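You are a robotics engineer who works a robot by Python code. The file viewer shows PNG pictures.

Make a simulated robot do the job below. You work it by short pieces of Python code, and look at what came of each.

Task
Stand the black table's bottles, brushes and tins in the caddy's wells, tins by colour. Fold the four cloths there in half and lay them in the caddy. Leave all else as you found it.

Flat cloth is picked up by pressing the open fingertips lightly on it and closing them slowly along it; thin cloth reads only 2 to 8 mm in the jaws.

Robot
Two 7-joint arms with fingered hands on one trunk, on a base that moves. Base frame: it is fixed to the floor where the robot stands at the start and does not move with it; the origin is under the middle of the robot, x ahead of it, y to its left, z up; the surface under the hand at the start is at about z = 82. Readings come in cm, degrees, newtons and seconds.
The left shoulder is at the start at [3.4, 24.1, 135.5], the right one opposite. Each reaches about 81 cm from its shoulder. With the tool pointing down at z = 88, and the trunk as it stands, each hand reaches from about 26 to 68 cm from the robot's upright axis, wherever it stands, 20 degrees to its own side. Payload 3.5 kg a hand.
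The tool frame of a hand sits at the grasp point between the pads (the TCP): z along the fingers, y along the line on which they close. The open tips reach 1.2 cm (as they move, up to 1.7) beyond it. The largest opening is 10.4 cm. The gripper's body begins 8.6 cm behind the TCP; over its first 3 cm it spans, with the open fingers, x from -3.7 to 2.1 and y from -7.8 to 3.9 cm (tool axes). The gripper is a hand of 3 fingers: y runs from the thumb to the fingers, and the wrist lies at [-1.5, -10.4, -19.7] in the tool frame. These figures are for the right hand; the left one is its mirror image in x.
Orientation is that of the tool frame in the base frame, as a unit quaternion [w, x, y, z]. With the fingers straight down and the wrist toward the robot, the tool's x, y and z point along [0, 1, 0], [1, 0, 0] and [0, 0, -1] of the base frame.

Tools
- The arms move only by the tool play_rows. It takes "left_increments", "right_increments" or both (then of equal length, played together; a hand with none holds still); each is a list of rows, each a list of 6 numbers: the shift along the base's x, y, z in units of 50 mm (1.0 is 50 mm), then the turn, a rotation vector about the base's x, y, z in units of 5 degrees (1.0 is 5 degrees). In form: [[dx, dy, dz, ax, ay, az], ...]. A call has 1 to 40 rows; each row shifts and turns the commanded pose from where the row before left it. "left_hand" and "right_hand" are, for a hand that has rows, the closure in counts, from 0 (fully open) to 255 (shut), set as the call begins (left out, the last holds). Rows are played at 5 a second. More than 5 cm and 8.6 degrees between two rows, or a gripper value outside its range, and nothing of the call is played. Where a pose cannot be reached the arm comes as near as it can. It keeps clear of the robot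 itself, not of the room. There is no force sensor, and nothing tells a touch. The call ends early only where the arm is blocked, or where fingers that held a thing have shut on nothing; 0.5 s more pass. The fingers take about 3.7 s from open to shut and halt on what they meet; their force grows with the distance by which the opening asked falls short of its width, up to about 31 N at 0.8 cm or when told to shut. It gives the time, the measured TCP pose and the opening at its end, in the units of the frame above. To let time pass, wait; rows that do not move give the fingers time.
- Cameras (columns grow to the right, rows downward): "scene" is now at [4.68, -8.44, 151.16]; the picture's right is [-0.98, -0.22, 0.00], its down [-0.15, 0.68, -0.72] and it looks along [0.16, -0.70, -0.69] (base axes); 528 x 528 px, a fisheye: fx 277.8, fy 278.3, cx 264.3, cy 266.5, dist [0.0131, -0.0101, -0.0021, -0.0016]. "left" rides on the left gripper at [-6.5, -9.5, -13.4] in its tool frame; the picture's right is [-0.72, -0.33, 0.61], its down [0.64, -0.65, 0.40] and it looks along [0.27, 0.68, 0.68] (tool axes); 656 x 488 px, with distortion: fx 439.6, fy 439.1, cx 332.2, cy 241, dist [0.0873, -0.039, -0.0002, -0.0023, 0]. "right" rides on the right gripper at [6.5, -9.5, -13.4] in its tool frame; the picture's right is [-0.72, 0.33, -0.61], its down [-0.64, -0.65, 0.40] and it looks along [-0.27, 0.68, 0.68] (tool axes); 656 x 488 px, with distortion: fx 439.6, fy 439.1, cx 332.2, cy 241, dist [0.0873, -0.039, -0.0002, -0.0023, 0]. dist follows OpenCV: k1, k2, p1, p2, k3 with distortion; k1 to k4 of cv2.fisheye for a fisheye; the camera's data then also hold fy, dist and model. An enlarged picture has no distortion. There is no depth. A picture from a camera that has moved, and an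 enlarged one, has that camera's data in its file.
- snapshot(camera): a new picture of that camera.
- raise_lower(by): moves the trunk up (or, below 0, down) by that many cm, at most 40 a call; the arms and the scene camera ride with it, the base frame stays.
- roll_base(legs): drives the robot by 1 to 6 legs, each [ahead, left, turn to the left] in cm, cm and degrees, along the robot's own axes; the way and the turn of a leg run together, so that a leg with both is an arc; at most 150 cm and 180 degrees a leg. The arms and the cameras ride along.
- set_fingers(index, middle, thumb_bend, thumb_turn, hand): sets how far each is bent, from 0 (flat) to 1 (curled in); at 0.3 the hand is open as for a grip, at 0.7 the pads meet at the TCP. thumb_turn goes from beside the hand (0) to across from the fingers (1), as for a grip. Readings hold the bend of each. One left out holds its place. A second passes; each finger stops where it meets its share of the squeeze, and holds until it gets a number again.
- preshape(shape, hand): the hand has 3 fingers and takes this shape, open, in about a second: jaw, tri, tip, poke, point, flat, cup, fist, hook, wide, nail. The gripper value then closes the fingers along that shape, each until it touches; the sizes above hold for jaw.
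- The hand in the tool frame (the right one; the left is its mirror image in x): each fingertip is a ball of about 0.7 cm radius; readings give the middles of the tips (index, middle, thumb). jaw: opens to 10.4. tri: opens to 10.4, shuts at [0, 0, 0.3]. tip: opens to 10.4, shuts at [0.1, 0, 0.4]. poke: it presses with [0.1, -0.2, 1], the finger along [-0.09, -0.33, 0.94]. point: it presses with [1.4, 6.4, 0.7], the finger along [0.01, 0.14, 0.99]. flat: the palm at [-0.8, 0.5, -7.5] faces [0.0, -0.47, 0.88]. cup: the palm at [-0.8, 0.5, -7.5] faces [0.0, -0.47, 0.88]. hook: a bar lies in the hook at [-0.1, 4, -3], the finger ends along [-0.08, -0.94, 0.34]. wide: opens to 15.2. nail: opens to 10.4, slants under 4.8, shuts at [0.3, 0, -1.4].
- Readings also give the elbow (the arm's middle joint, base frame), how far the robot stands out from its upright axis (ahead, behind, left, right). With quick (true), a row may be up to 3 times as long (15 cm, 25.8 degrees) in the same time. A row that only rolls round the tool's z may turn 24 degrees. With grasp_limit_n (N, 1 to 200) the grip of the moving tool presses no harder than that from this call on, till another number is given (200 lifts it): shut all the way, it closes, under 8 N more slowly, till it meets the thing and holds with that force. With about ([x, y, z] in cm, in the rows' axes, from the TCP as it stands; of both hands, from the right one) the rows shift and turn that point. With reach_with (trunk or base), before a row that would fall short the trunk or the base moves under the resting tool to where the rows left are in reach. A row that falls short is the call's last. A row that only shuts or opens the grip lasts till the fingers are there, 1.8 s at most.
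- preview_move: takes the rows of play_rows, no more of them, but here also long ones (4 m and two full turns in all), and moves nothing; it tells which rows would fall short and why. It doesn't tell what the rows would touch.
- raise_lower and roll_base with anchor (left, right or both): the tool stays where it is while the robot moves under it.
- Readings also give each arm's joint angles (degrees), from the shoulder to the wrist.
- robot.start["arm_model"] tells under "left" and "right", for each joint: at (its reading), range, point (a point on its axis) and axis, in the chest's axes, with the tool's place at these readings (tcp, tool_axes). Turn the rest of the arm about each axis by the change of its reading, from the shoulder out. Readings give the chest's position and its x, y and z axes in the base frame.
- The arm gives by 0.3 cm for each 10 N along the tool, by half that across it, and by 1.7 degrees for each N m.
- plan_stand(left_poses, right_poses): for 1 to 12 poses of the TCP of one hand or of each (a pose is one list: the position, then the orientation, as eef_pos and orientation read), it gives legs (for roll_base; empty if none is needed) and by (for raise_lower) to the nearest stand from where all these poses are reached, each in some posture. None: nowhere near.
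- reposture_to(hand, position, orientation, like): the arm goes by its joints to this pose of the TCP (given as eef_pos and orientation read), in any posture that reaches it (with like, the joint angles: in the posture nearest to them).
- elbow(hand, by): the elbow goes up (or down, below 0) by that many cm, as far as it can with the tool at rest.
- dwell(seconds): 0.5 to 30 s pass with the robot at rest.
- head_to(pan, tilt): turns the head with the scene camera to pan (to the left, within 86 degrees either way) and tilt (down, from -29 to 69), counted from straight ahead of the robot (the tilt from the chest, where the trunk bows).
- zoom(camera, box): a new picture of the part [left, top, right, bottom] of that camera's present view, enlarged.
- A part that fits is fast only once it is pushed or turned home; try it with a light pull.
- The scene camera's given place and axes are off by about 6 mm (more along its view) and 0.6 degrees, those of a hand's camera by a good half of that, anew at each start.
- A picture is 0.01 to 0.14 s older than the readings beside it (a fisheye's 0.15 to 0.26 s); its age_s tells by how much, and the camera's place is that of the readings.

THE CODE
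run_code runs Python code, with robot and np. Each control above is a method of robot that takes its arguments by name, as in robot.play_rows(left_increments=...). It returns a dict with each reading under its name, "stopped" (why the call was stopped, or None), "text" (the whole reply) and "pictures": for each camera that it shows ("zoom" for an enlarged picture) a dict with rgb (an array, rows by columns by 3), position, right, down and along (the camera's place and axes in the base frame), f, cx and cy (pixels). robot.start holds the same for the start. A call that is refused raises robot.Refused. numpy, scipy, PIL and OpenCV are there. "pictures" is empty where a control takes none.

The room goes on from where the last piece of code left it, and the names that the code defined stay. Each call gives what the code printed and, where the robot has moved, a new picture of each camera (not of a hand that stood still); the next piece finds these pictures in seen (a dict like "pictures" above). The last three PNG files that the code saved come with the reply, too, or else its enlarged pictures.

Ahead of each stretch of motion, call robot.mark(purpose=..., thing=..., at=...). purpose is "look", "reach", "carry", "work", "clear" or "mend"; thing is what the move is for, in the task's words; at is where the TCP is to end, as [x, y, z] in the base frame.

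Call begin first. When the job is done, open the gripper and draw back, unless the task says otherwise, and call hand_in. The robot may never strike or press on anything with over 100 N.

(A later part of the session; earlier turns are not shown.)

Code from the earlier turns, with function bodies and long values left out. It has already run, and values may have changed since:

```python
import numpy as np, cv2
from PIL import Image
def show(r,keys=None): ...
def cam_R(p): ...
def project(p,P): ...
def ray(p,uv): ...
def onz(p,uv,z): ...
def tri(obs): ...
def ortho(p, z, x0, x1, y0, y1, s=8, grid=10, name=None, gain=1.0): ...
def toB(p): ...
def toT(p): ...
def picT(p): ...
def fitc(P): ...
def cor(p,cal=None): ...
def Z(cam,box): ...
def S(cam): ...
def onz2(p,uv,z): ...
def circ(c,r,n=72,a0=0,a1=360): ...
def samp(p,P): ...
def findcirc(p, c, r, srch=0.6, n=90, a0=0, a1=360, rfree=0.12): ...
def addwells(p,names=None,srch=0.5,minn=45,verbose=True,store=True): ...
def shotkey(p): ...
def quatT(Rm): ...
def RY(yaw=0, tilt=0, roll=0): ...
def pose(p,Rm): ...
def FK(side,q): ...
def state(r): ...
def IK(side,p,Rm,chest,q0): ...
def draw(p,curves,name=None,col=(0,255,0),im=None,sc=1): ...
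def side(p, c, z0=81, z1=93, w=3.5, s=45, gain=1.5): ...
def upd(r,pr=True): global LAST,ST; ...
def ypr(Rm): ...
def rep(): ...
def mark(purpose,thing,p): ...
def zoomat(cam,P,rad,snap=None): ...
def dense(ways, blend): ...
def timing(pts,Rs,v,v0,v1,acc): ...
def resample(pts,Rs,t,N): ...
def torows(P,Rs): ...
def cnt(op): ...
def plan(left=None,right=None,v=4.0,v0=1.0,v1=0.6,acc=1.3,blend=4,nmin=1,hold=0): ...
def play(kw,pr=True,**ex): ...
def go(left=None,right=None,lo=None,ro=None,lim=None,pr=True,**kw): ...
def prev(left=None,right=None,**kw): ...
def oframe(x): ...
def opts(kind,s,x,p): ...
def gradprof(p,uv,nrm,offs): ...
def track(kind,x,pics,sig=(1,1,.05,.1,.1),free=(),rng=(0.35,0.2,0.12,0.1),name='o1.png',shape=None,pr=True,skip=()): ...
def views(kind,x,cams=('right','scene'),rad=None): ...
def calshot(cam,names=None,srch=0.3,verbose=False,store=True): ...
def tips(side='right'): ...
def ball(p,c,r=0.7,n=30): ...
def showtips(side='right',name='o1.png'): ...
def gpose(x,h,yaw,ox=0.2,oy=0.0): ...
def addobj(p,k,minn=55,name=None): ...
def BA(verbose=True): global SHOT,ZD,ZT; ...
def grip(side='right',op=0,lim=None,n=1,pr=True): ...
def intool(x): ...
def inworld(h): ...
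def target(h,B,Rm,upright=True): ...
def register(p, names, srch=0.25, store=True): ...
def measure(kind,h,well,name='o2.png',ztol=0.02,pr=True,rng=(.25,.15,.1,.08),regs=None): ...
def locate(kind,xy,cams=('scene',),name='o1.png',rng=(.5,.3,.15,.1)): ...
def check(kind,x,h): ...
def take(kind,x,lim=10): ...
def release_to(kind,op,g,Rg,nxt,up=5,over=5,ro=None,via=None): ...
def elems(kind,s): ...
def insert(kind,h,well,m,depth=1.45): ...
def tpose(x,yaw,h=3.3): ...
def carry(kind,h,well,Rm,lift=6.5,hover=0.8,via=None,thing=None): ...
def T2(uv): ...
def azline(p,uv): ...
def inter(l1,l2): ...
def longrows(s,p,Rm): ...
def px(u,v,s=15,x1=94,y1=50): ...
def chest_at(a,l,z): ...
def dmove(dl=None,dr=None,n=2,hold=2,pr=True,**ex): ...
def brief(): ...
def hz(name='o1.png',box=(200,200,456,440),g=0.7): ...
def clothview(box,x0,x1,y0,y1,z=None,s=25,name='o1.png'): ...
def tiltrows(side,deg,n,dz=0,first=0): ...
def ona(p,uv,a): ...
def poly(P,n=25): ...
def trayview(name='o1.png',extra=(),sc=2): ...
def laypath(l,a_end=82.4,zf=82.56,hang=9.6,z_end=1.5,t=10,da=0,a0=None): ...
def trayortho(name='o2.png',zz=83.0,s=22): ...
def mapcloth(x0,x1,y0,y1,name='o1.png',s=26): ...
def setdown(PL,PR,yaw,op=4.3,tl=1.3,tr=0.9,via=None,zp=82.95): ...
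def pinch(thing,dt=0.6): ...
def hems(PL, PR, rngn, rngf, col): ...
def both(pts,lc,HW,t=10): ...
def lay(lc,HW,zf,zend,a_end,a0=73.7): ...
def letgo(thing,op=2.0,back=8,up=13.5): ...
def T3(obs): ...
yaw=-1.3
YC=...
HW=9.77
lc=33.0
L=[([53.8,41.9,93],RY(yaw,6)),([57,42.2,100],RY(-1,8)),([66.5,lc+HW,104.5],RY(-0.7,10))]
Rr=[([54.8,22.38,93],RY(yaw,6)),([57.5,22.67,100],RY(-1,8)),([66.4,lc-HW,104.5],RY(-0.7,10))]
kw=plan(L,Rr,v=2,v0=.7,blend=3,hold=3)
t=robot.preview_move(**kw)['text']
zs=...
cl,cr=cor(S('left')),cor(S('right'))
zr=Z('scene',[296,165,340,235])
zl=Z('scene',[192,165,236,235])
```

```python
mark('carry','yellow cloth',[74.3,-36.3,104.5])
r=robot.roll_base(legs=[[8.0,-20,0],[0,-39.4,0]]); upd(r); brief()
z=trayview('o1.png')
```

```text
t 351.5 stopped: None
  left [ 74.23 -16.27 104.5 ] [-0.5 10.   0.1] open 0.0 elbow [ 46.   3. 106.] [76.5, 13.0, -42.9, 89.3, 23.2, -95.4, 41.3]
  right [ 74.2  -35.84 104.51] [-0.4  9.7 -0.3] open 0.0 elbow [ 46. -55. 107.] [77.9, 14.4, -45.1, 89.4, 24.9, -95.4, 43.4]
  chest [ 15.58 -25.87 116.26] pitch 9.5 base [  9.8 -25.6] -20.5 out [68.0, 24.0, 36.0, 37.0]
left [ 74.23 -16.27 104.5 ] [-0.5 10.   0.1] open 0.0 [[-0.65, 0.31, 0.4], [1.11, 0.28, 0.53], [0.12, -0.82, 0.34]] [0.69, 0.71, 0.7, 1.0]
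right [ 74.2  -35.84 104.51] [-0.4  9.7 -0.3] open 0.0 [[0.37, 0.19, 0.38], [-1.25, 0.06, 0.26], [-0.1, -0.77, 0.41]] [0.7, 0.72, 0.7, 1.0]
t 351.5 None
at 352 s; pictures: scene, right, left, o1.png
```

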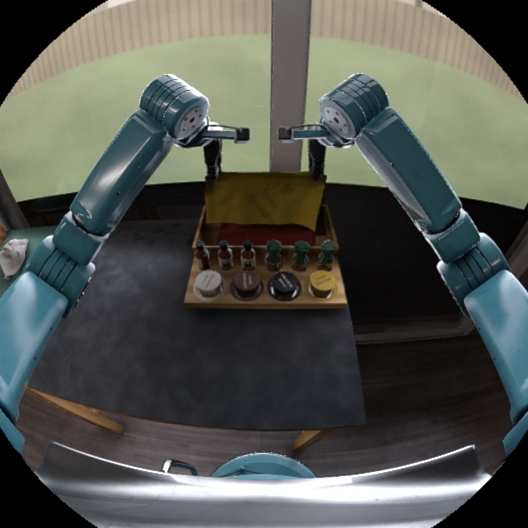

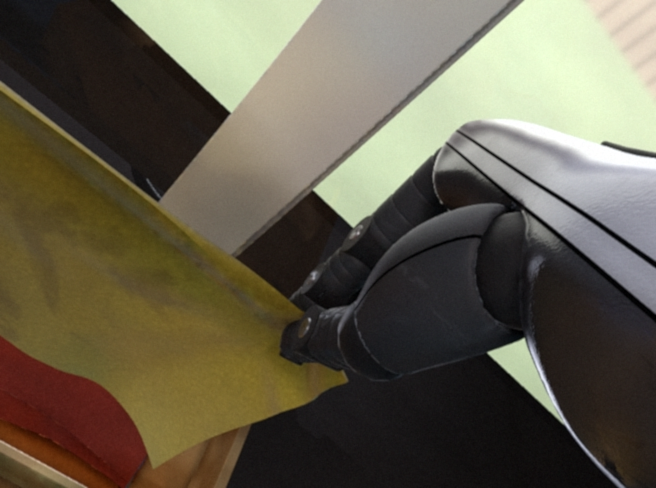

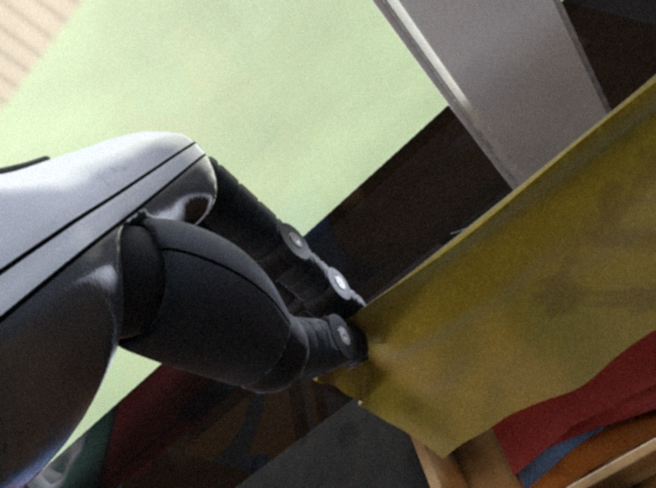

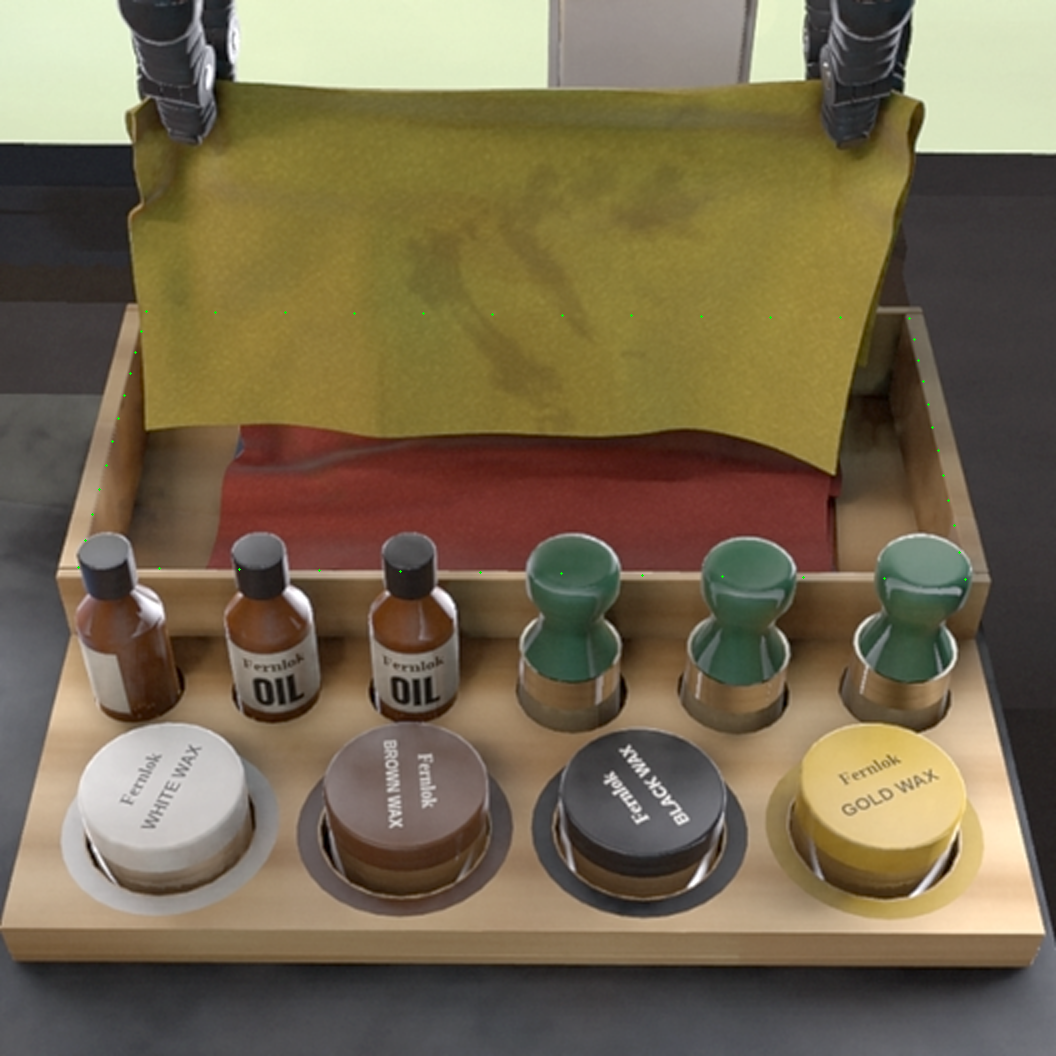

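```python
cl,cr=cor(S('left')),cor(S('right')); sn=cor(S('scene'))
print('left near',tri([(z,(147/2,430/2)),(cl,(444,456))]))
print('right near',tri([(z,(835/2,474/2)),(cr,(153,467))]))
zl=cor(Z('left',[360,0,656,220])); zr=cor(Z('right',[140,0,540,290])); zs=cor(Z('scene',[250,60,330,170]))
Image.fromarray(zl['rgb']).save('o1.png'); Image.fromarray(zr['rgb']).save('o2.png'); Image.fromarray(zs['rgb']).save('o3.png')
```

```text
left near (array([ 74.31, -12.83,  91.26]), [0.09, 0.09])
right near (array([ 72.38, -37.22,  90.91]), [0.06, 0.06])
at 352 s; pictures: o1.png, o2.png, o3.png
```

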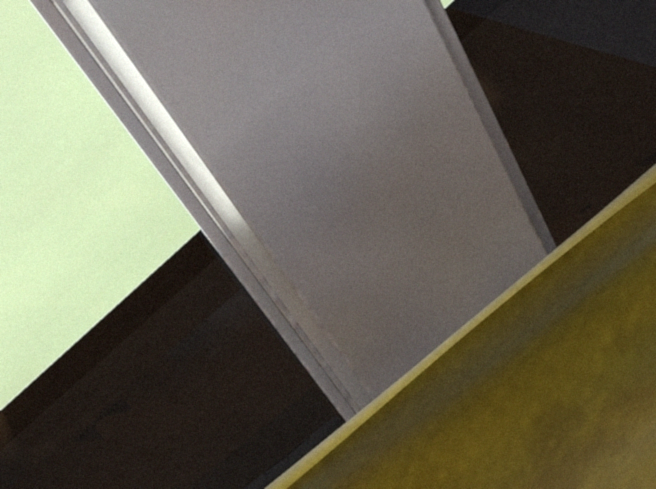

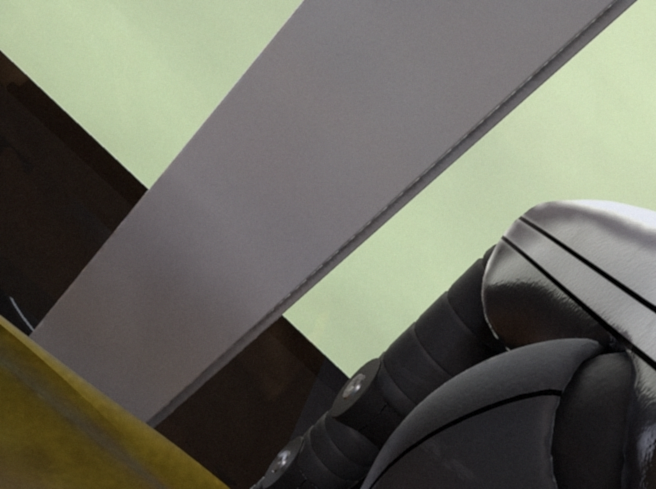

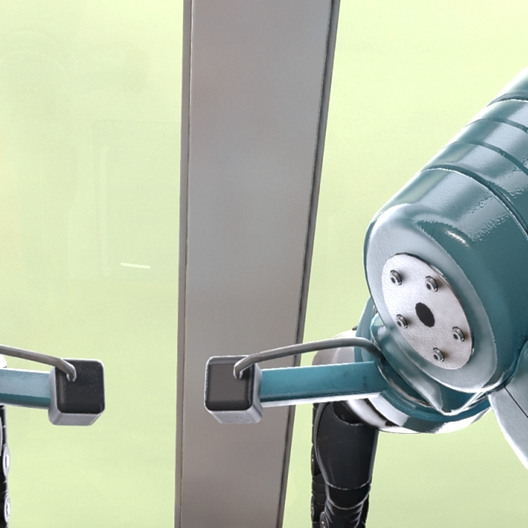

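```python
print('right edge',inter(azline(zl,(496,122)),azline(zr,(447,172))),inter(azline(zl,(496,122)),azline(zs,(327,120))))
print('left edge',inter(azline(zl,(160,100)),azline(zr,(210,112))),inter(azline(zs,(189,200)),azline(zr,(210,112))))
lc=-27.2; HW=9.77
def W(a,l,z,t): return (np.array([a,l,z]),RY(-0.5,t))
L=[W(82,lc+HW,102.5,20),W(85.4,lc+HW,99.6,24)]; Rr=[W(82.5,lc-HW,102.8,20),W(86.2,lc-HW,99.9,24)]
kw=plan(L,Rr,v=1.6,v0=.7,v1=.4,blend=2,hold=3); print(robot.preview_move(**kw)['text'])
```

```text
right edge [ 91.  -35.6] [ 90.1 -35.2]
left edge [ 89.7 -27.7] [ 89.1 -27.7]
every row is in reach
left fingertips at the last pose, as now bent (base frame): [[38.4, -124.0, 99.3], [39.1, -122.5, 99.3], [37.7, -123.0, 99.0]]
right fingertips at the last pose, as now bent (base frame): [[32.6, -141.7, 99.6], [31.9, -143.1, 99.7], [31.6, -141.8, 99.2]]
at 352 s; pictures: scene
```

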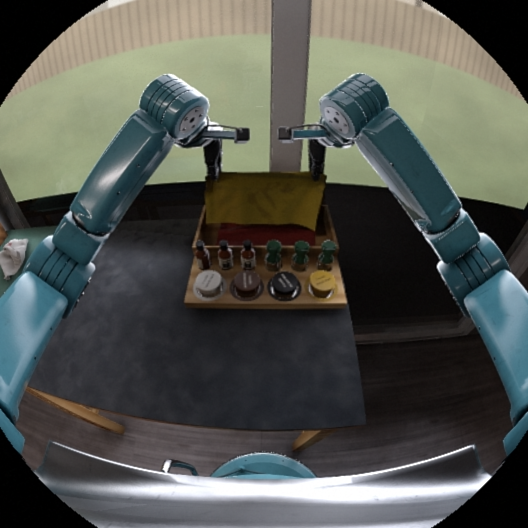

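```python
mark('carry','yellow cloth',[76.8,lc-HW,86.0])
play(kw,left_hand=255,right_hand=255)
z=trayview('o1.png'); hz('o3.png',box=(0,0,656,488),g=0.7)
```

```text
t 354.4 stopped: None
  left [ 85.38 -17.51  99.58] [-0.4 24.  -0.1] open 0.0 elbow [ 46.  -0. 105.] [75.4, 6.6, -46.8, 63.9, 9.5, -62.4, 42.1]
  right [ 86.16 -36.98  99.86] [-0.6 23.9  0.1] open 0.0 elbow [ 46. -53. 106.] [76.5, 9.7, -47.5, 63.3, 12.3, -61.2, 41.5]
  chest [ 15.58 -25.89 116.26] pitch 9.5 base [  9.8 -25.6] -20.5 out [80.0, 24.0, 33.0, 35.0]
at 355 s; pictures: scene, right, left, o1.png, o3.png
```

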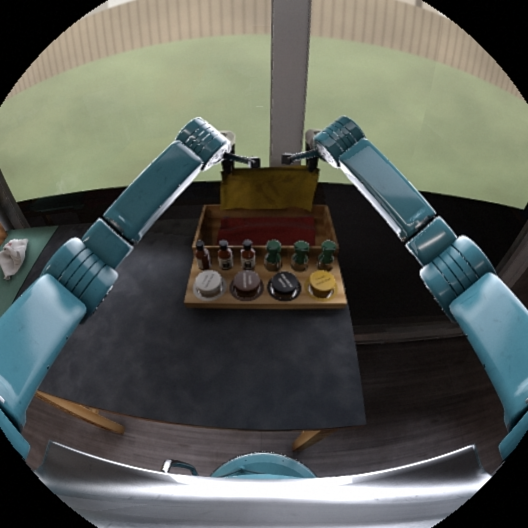

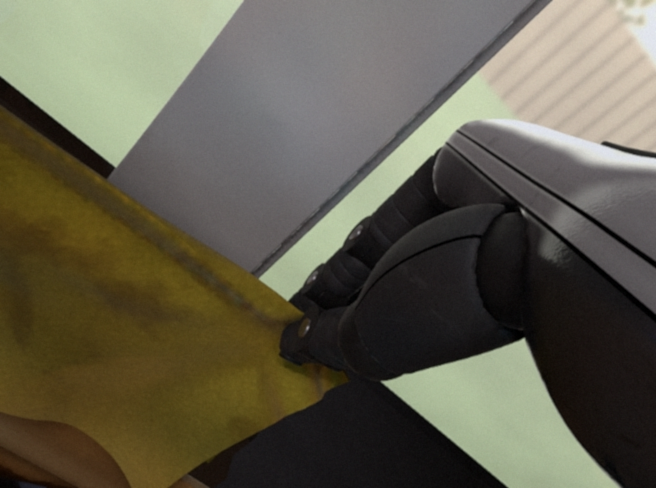

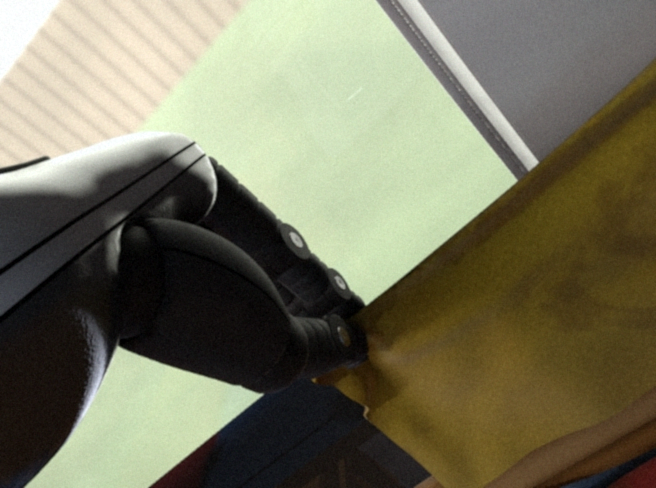

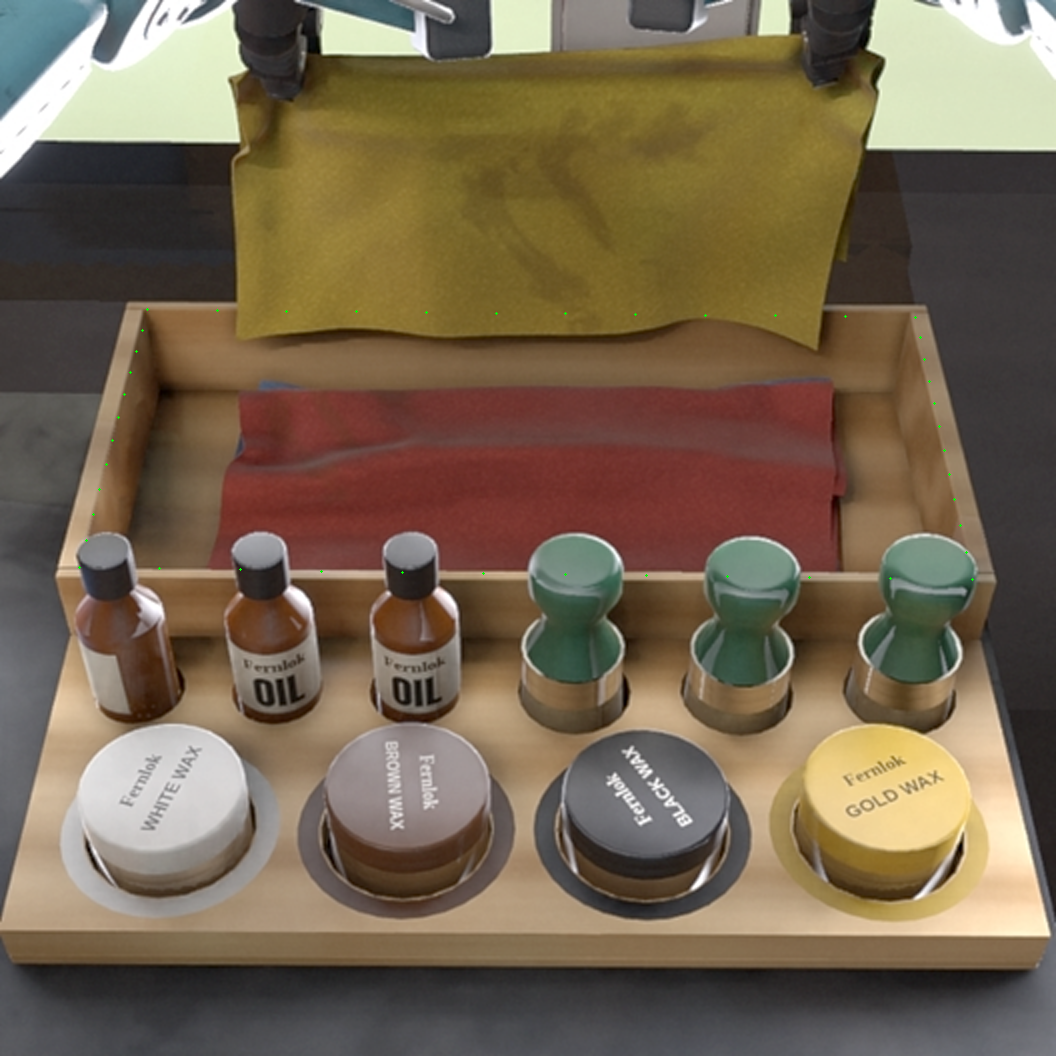

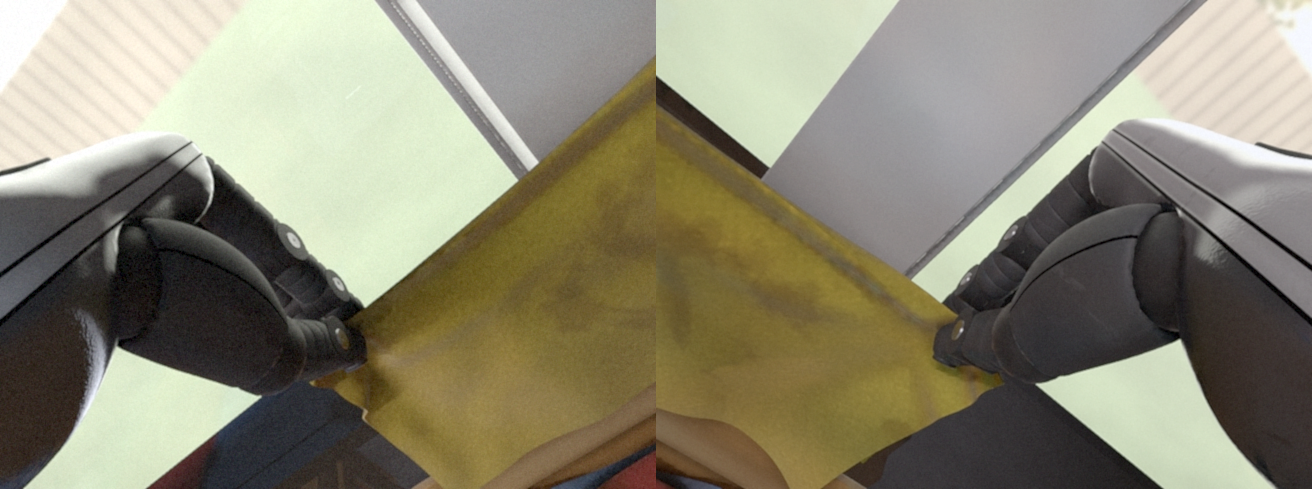

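```python
print(np.round(onz(z,[(238/2,338/2),(360/2,329/2),(570/2,338/2),(710/2,320/2),(818/2,348/2)],86.5),1))
L=[W(85.1,lc+HW,97.9,24),W(82.9,lc+HW,96.2,23)]; Rr=[W(85.8,lc-HW,97.9,24),W(83.0,lc-HW,96.0,23)]
kw=plan(L,Rr,v=.8,v0=.5,v1=.4,blend=.8,hold=2)
play(kw,left_hand=255,right_hand=255,pr=False); brief()
z=trayview('o1.png'); hz('o3.png',box=(0,0,656,488),g=0.7)
```

```text
[[ 86.  -14.3  86.5]
 [ 86.6 -19.4  86.5]
 [ 86.  -28.2  86.5]
 [ 87.3 -34.2  86.5]
 [ 85.4 -38.6  86.5]]
left [ 82.93 -17.39  96.2 ] [-0.3 23.  -0.2] open 0.0 [[-0.65, 0.31, 0.4], [1.11, 0.28, 0.53], [0.18, -0.89, 0.33]] [0.69, 0.71, 0.7, 1.0]
right [ 83.03 -36.92  96.05] [-0.5 23.   0. ] open 0.0 [[0.37, 0.19, 0.38], [-1.25, 0.06, 0.26], [-0.13, -0.91, 0.37]] [0.7, 0.72, 0.7, 1.0]
t 356.6 None
at 357 s; pictures: scene, right, left, o1.png, o3.png
```

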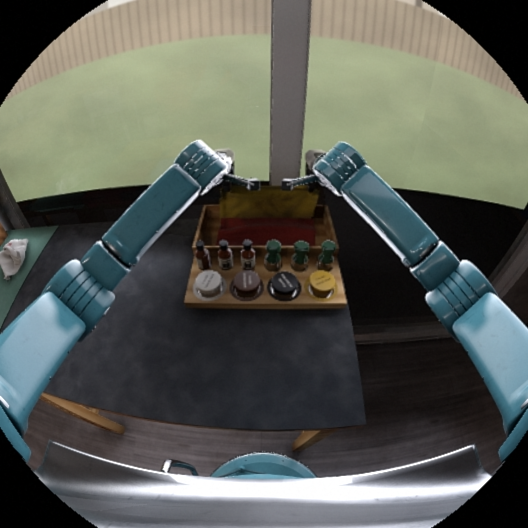

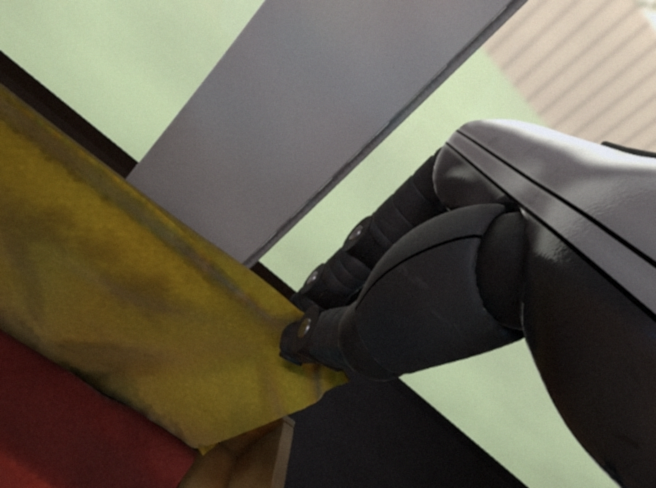

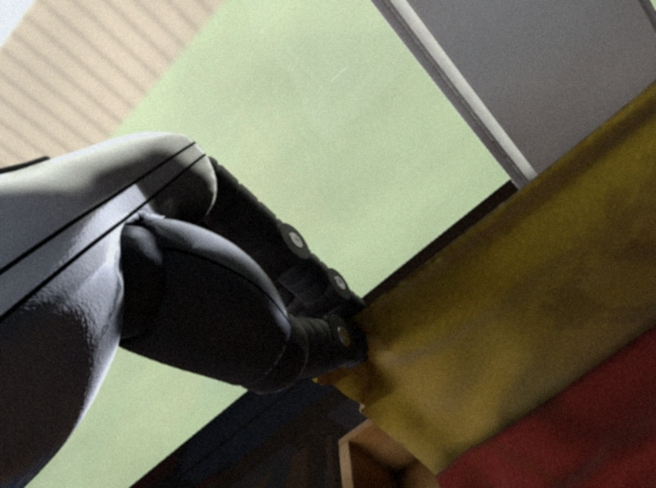

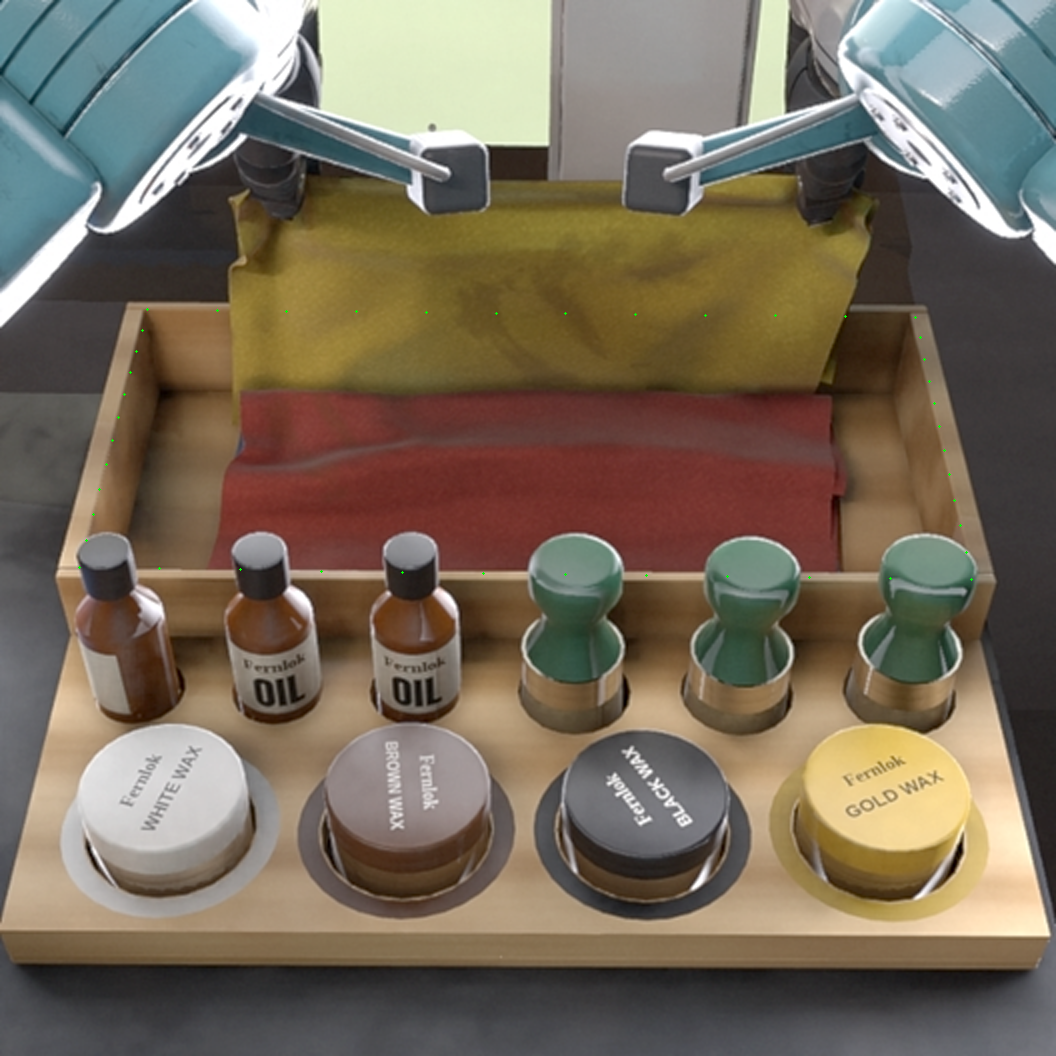

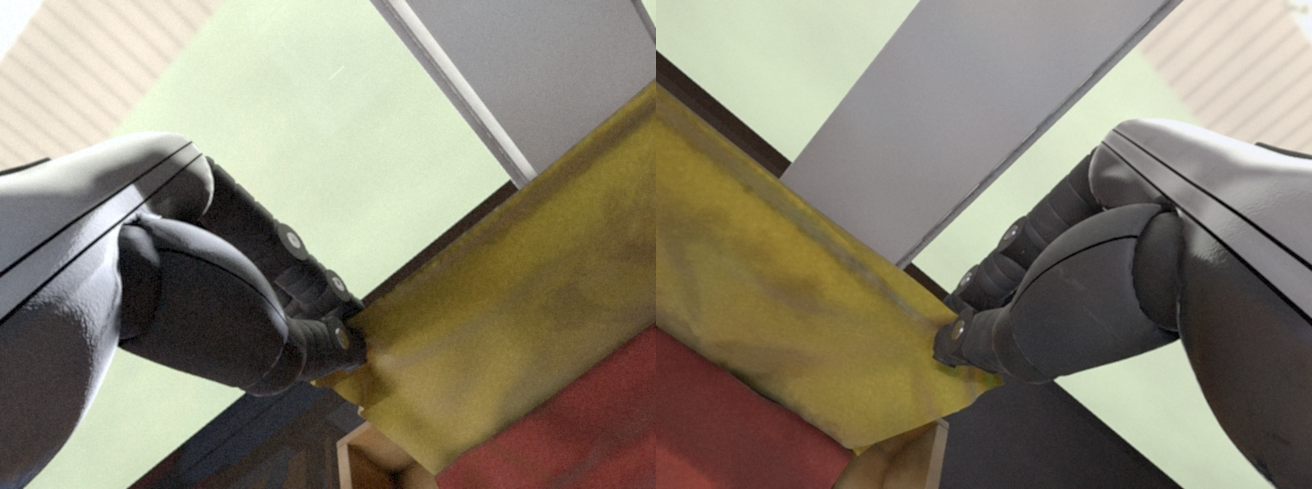

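```python
cr=cor(S('right')); p,Rm=ST['right']
pts=[(284,356),(300,364),(335,372),(360,381),(400,373),(460,357),(523,337),(545,400),(600,470)]
d=ray(cr,pts)@Rm; o=Rm.T@(np.array(cr['position'])-p)
for x0 in (0,-1.5):
    P=o+d*((x0-o[0])/d[:,0])[:,None]; print(x0,np.round(P[:,1:],1).tolist())
print(np.round(onz(z,[(575/2,560/2),(752/2,562/2),(930/2,562/2),(575/2,535/2),(752/2,537/2),(930/2,536/2),(108/2,548/2),(260/2,548/2),(260/2,534/2)],91.2),1))
```

```text
0 [[-1.4, 0.8], [-2.2, -0.8], [-3.0, -3.1], [-3.6, -4.5], [-3.7, -6.0], [-3.7, -7.7], [-3.6, -9.1], [-5.0, -9.6], [-6.1, -10.3]]
-1.5 [[0.5, 4.4], [-0.4, 2.4], [-1.5, -0.6], [-2.2, -2.3], [-2.3, -4.1], [-2.3, -6.3], [-2.2, -8.1], [-3.9, -8.6], [-5.3, -9.5]]
[[ 67.7 -27.9  91.2]
 [ 67.7 -33.7  91.2]
 [ 67.7 -39.6  91.2]
 [ 68.9 -27.9  91.2]
 [ 68.9 -33.8  91.2]
 [ 68.9 -39.8  91.2]
 [ 68.2 -12.4  91.2]
 [ 68.3 -17.5  91.2]
 [ 68.9 -17.4  91.2]]
at 357 s; pictures: none, as the robot has not moved
```

```python
L=[W(84.2,lc+HW,95.2,23),W(84.1,lc+HW,94.3,22),W(76.5,lc+HW,86.2,2)]
Rr=[W(84.6,lc-HW,94.8,23),W(84.5,lc-HW,93.8,22),W(76.9,lc-HW,86.1,2)]
kw=plan(L,Rr,v=1.0,v0=.5,v1=.4,blend=.6,hold=2); t=robot.preview_move(**kw)['text']; print(t[:100])
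if 'short' not in t:
    play(kw,left_hand=255,right_hand=255); brief()
    z=trayview('o1.png'); trayortho('o2.png',84.8); hz('o3.png',box=(0,0,656,488),g=0.7)
```

```text
every row is in reach
left fingertips at the last pose, as now bent (base frame): [[30.0, -120.9, 85
t 360.3 stopped: None
  left [ 76.48 -17.47  86.21] [-0.5  1.9  0.1] open 0.0 elbow [ 43.   1. 100.] [64.9, 8.7, -48.1, 69.5, 18.8, -74.9, 40.6]
  right [ 76.96 -37.    86.1 ] [-0.5  2.3 -0.1] open 0.0 elbow [ 43. -54. 100.] [64.9, 12.6, -48.7, 70.8, 20.8, -73.8, 40.8]
  chest [ 15.57 -25.89 116.27] pitch 9.5 base [  9.8 -25.6] -20.5 out [72.0, 24.0, 34.0, 36.0]
left [ 76.48 -17.47  86.21] [-0.5  1.9  0.1] open 0.0 [[-0.65, 0.31, 0.4], [1.11, 0.28, 0.53], [0.1, -0.75, 0.25]] [0.69, 0.71, 0.7, 1.0]
right [ 76.96 -37.    86.1 ] [-0.5  2.3 -0.1] open 0.0 [[0.43, 0.35, 0.39], [-1.25, 0.06, 0.26], [-0.1, -0.82, 0.4]] [0.69, 0.72, 0.7, 1.0]
t 360.3 None
at 360 s; pictures: scene, right, left, o1.png, o2.png, o3.png
```

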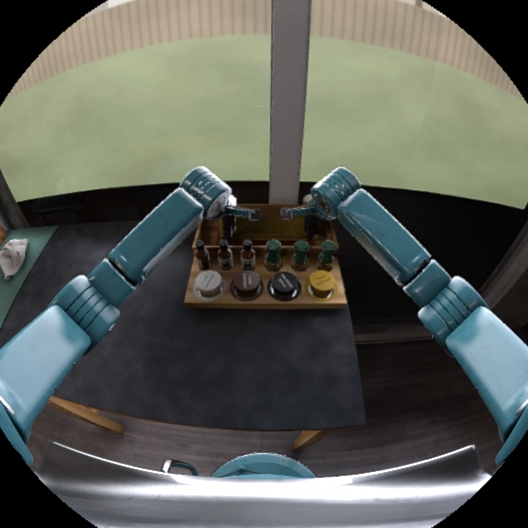

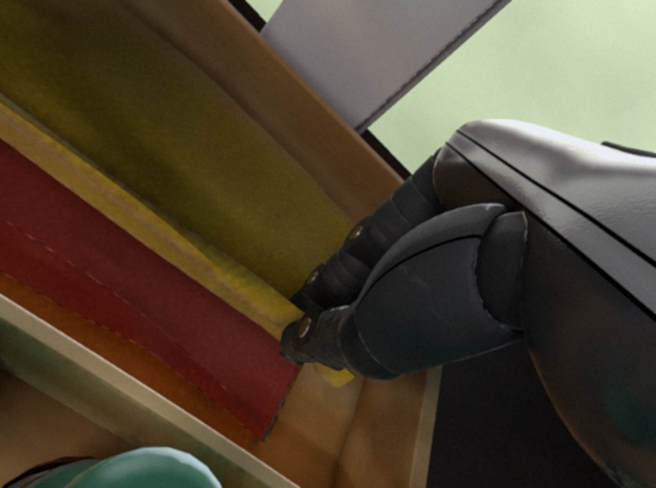

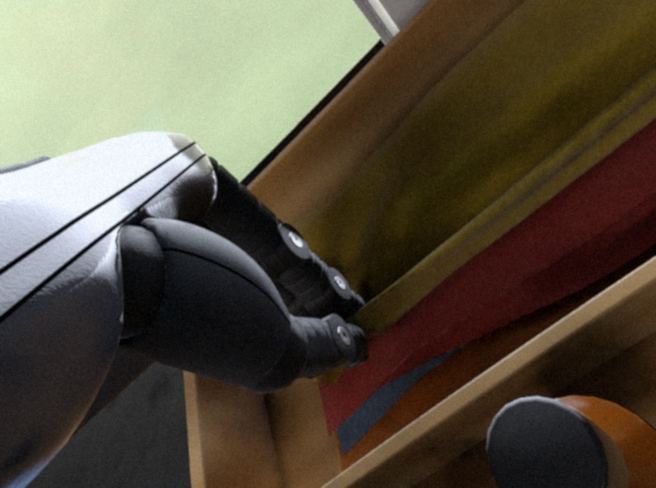

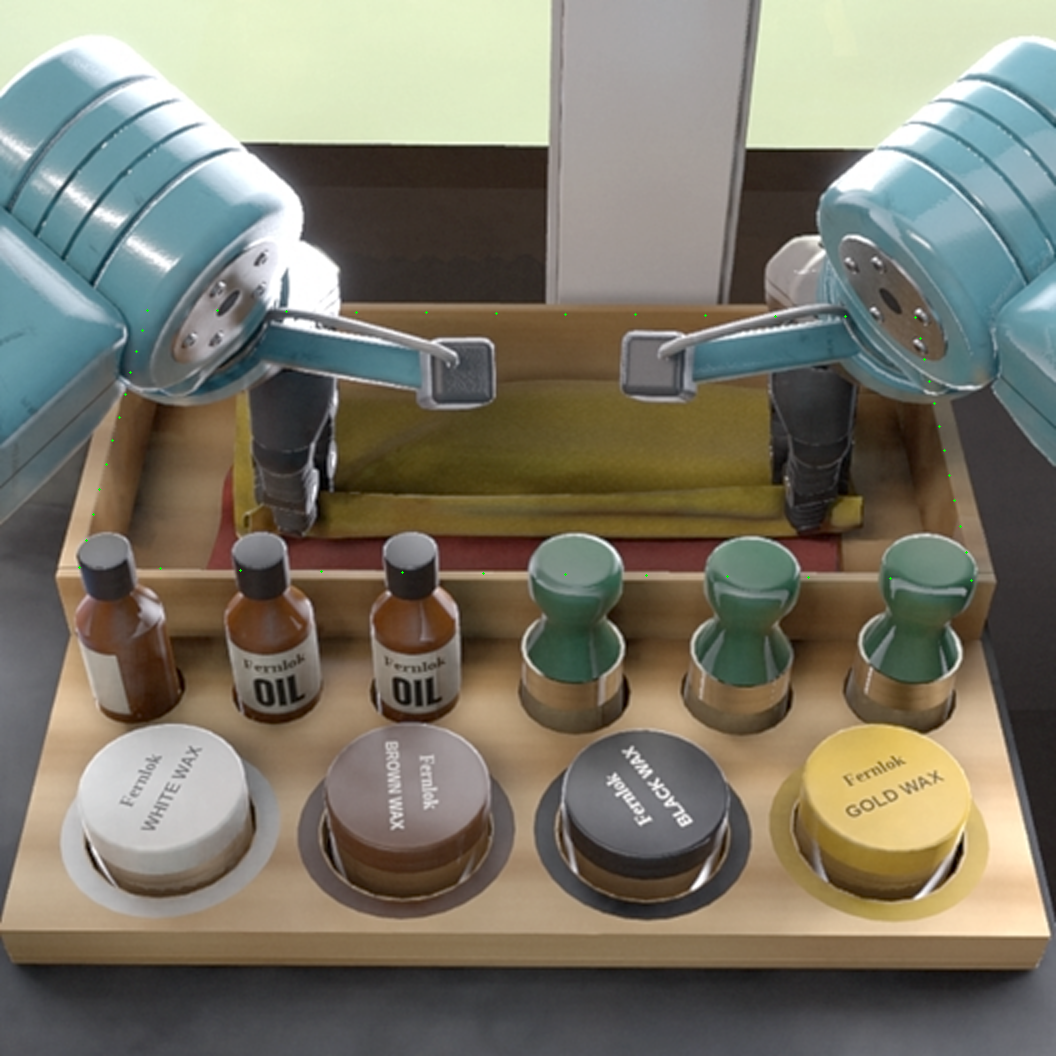

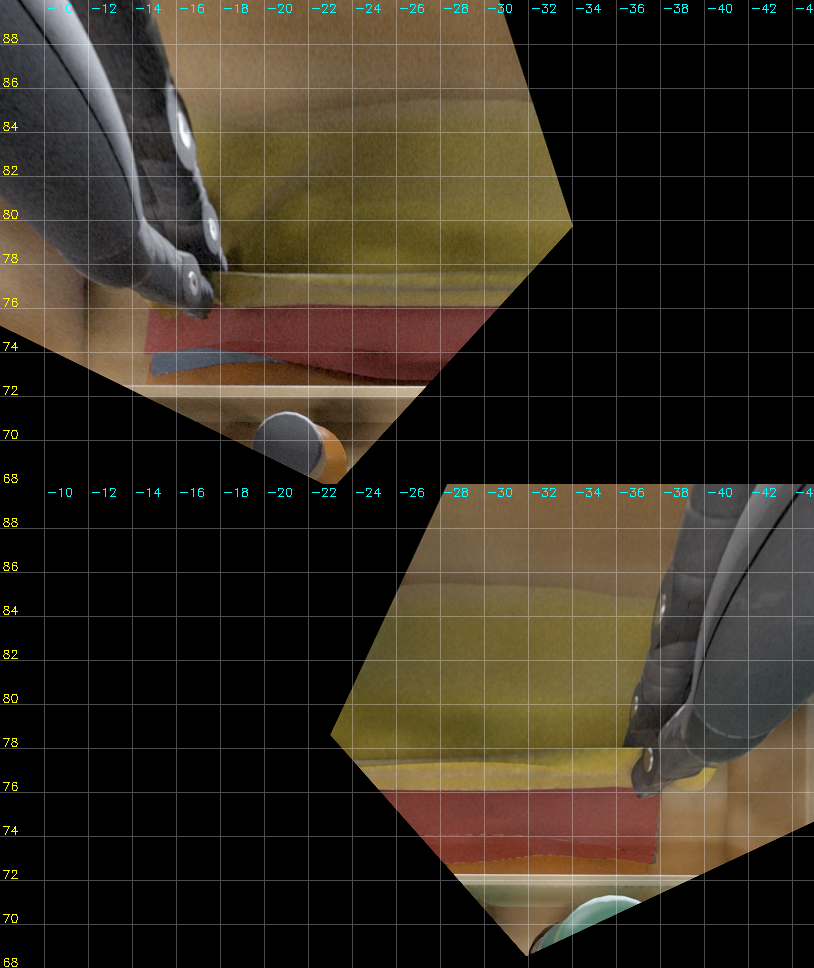

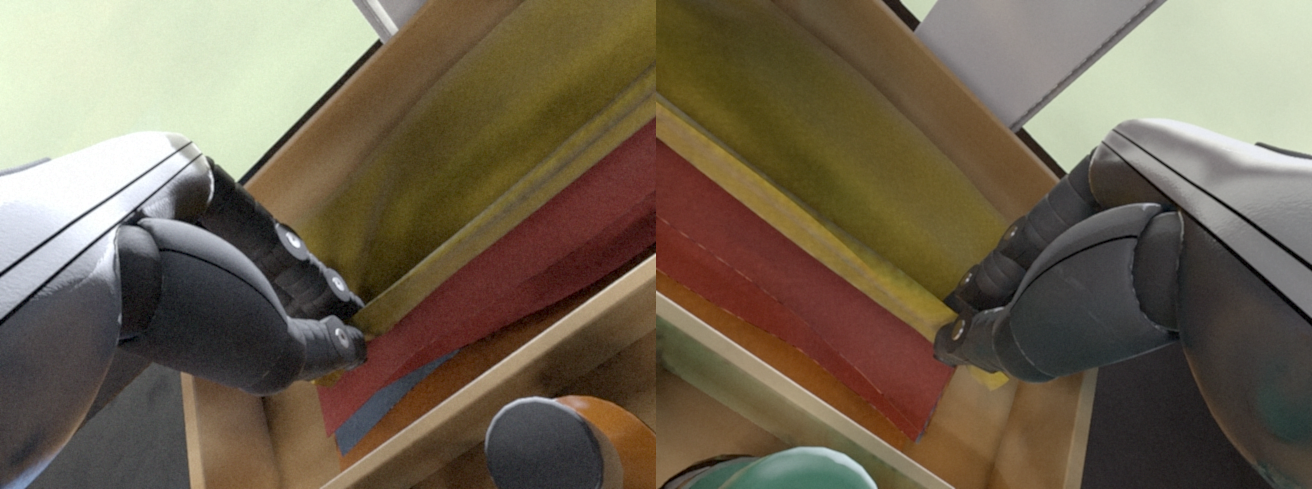

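```python
go([W(75.5,lc+HW,85.15,3)],[W(76.0,lc-HW,85.1,3)],v=.5,v0=.4,v1=.3,pr=False)
mark('clear','yellow cloth',[77,lc-HW,99.5])
play({'left_increments':[[0.]*6],'right_increments':[[0.]*6]},pr=False,left_hand=cnt(2.0),right_hand=cnt(2.0)); brief()
hz('o3.png',box=(120,140,560,488),g=0.5)
go([W(75.6,lc+HW,89,3),W(77,lc+HW,99.5,0)],[W(76.1,lc-HW,89,3),W(77,lc-HW,99.5,0)],v=3,v0=.6,blend=2,hold=2)
z=trayview('o1.png'); trayortho('o2.png',84.6)
```

```text
left [ 75.52 -17.37  85.17] [-0.5  3.   0.1] open 2.1 [[-0.59, 1.72, 0.39], [1.12, 1.72, 0.48], [0.0, -1.8, 0.36]] [0.62, 0.62, 0.62, 1.0]
right [ 75.96 -36.97  85.14] [-0.6  2.8 -0.1] open 1.99 [[0.65, 1.69, 0.44], [-1.09, 1.71, 0.38], [0.02, -1.84, 0.32]] [0.62, 0.62, 0.63, 1.0]
t 362.6 None
t 364.4 stopped: None
  left [ 76.99 -17.45  99.47] [-0.6  0.3 -0.2] open 2.13 elbow [ 46.  -0. 107.] [78.6, 6.7, -43.1, 69.3, 26.1, -89.7, 36.1]
  right [ 76.99 -37.    99.54] [-0.1  0.1  0.1] open 1.99 elbow [ 46. -54. 107.] [78.9, 11.2, -44.4, 71.7, 29.5, -89.7, 36.4]
  chest [ 15.56 -25.89 116.3 ] pitch 9.5 base [  9.8 -25.6] -20.5 out [73.0, 24.0, 33.0, 36.0]
at 364 s; pictures: scene, right, left, o3.png, o1.png, o2.png
```

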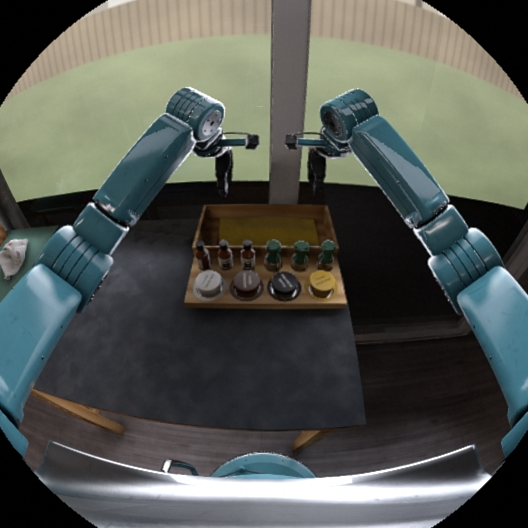

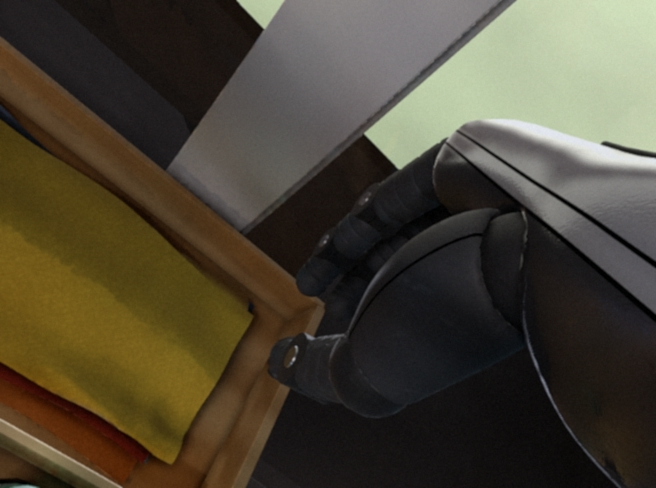

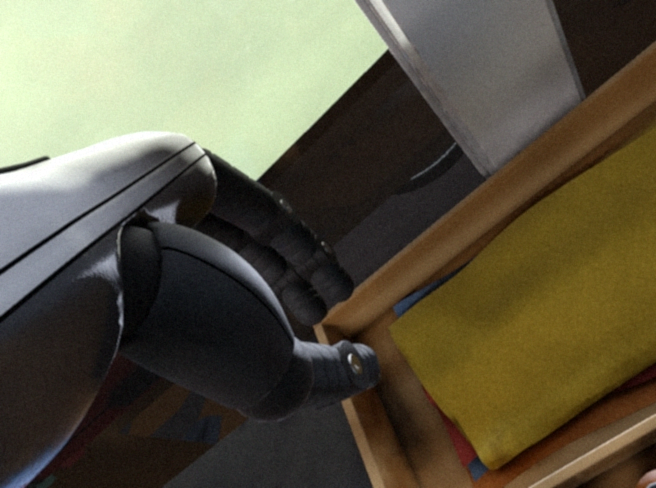

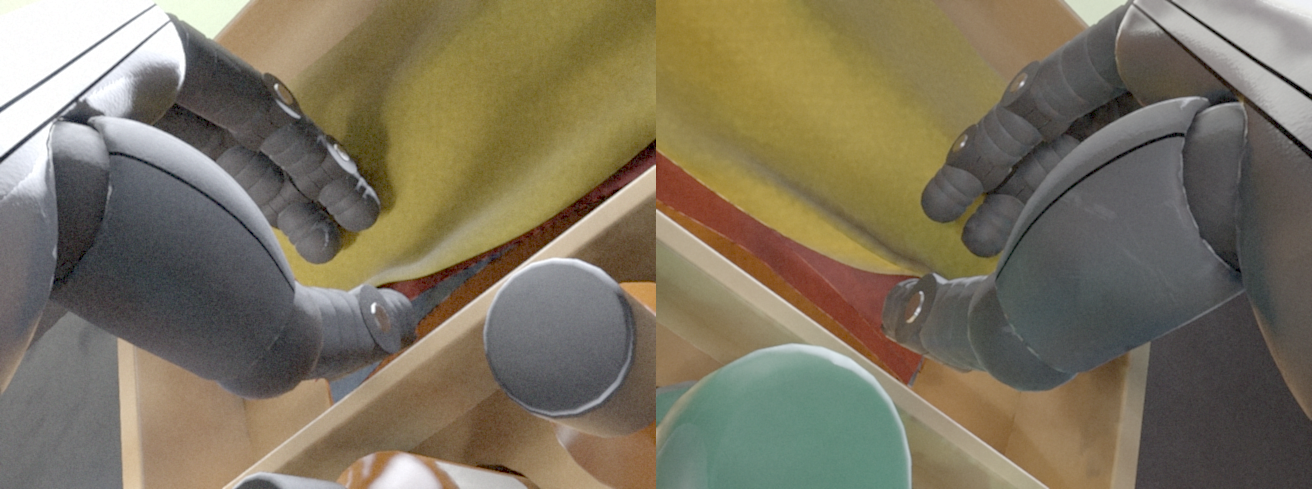

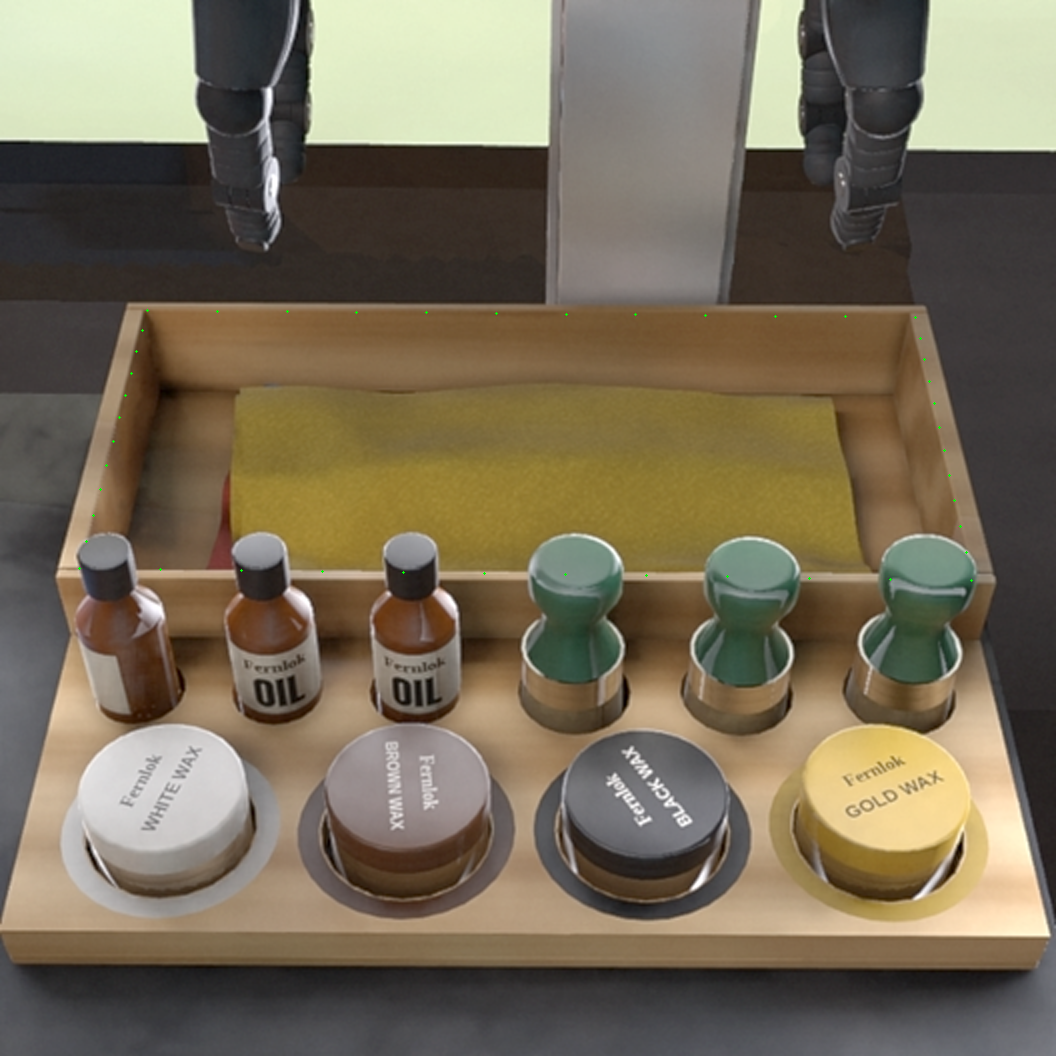

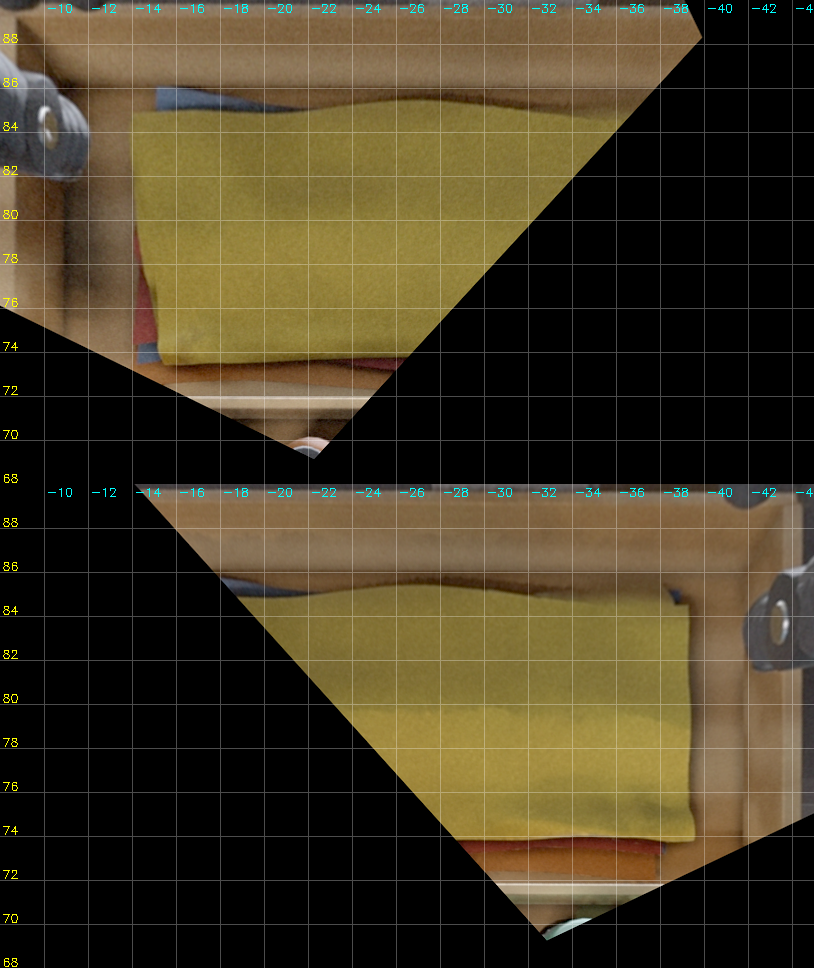

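```python
a=Z('left',[370,240,500,350]); b=Z('right',[170,250,300,360]); c=Z('left',[420,390,550,488]); d=Z('right',[90,390,220,488])
G=lambda q:(255*np.clip(q['rgb']/255.*1.3,0,1)**0.6).astype(np.uint8)
Image.fromarray(np.vstack([np.hstack([G(a),G(b)]),np.hstack([G(c),G(d)])])).save('o1.png')
sn=S('scene'); e=Z('scene',[205,200,335,260]); Image.fromarray(G(e)).resize((1056,1056),Image.BICUBIC).save('o2.png')
```

```text
at 364 s; pictures: o1.png, o2.png
```

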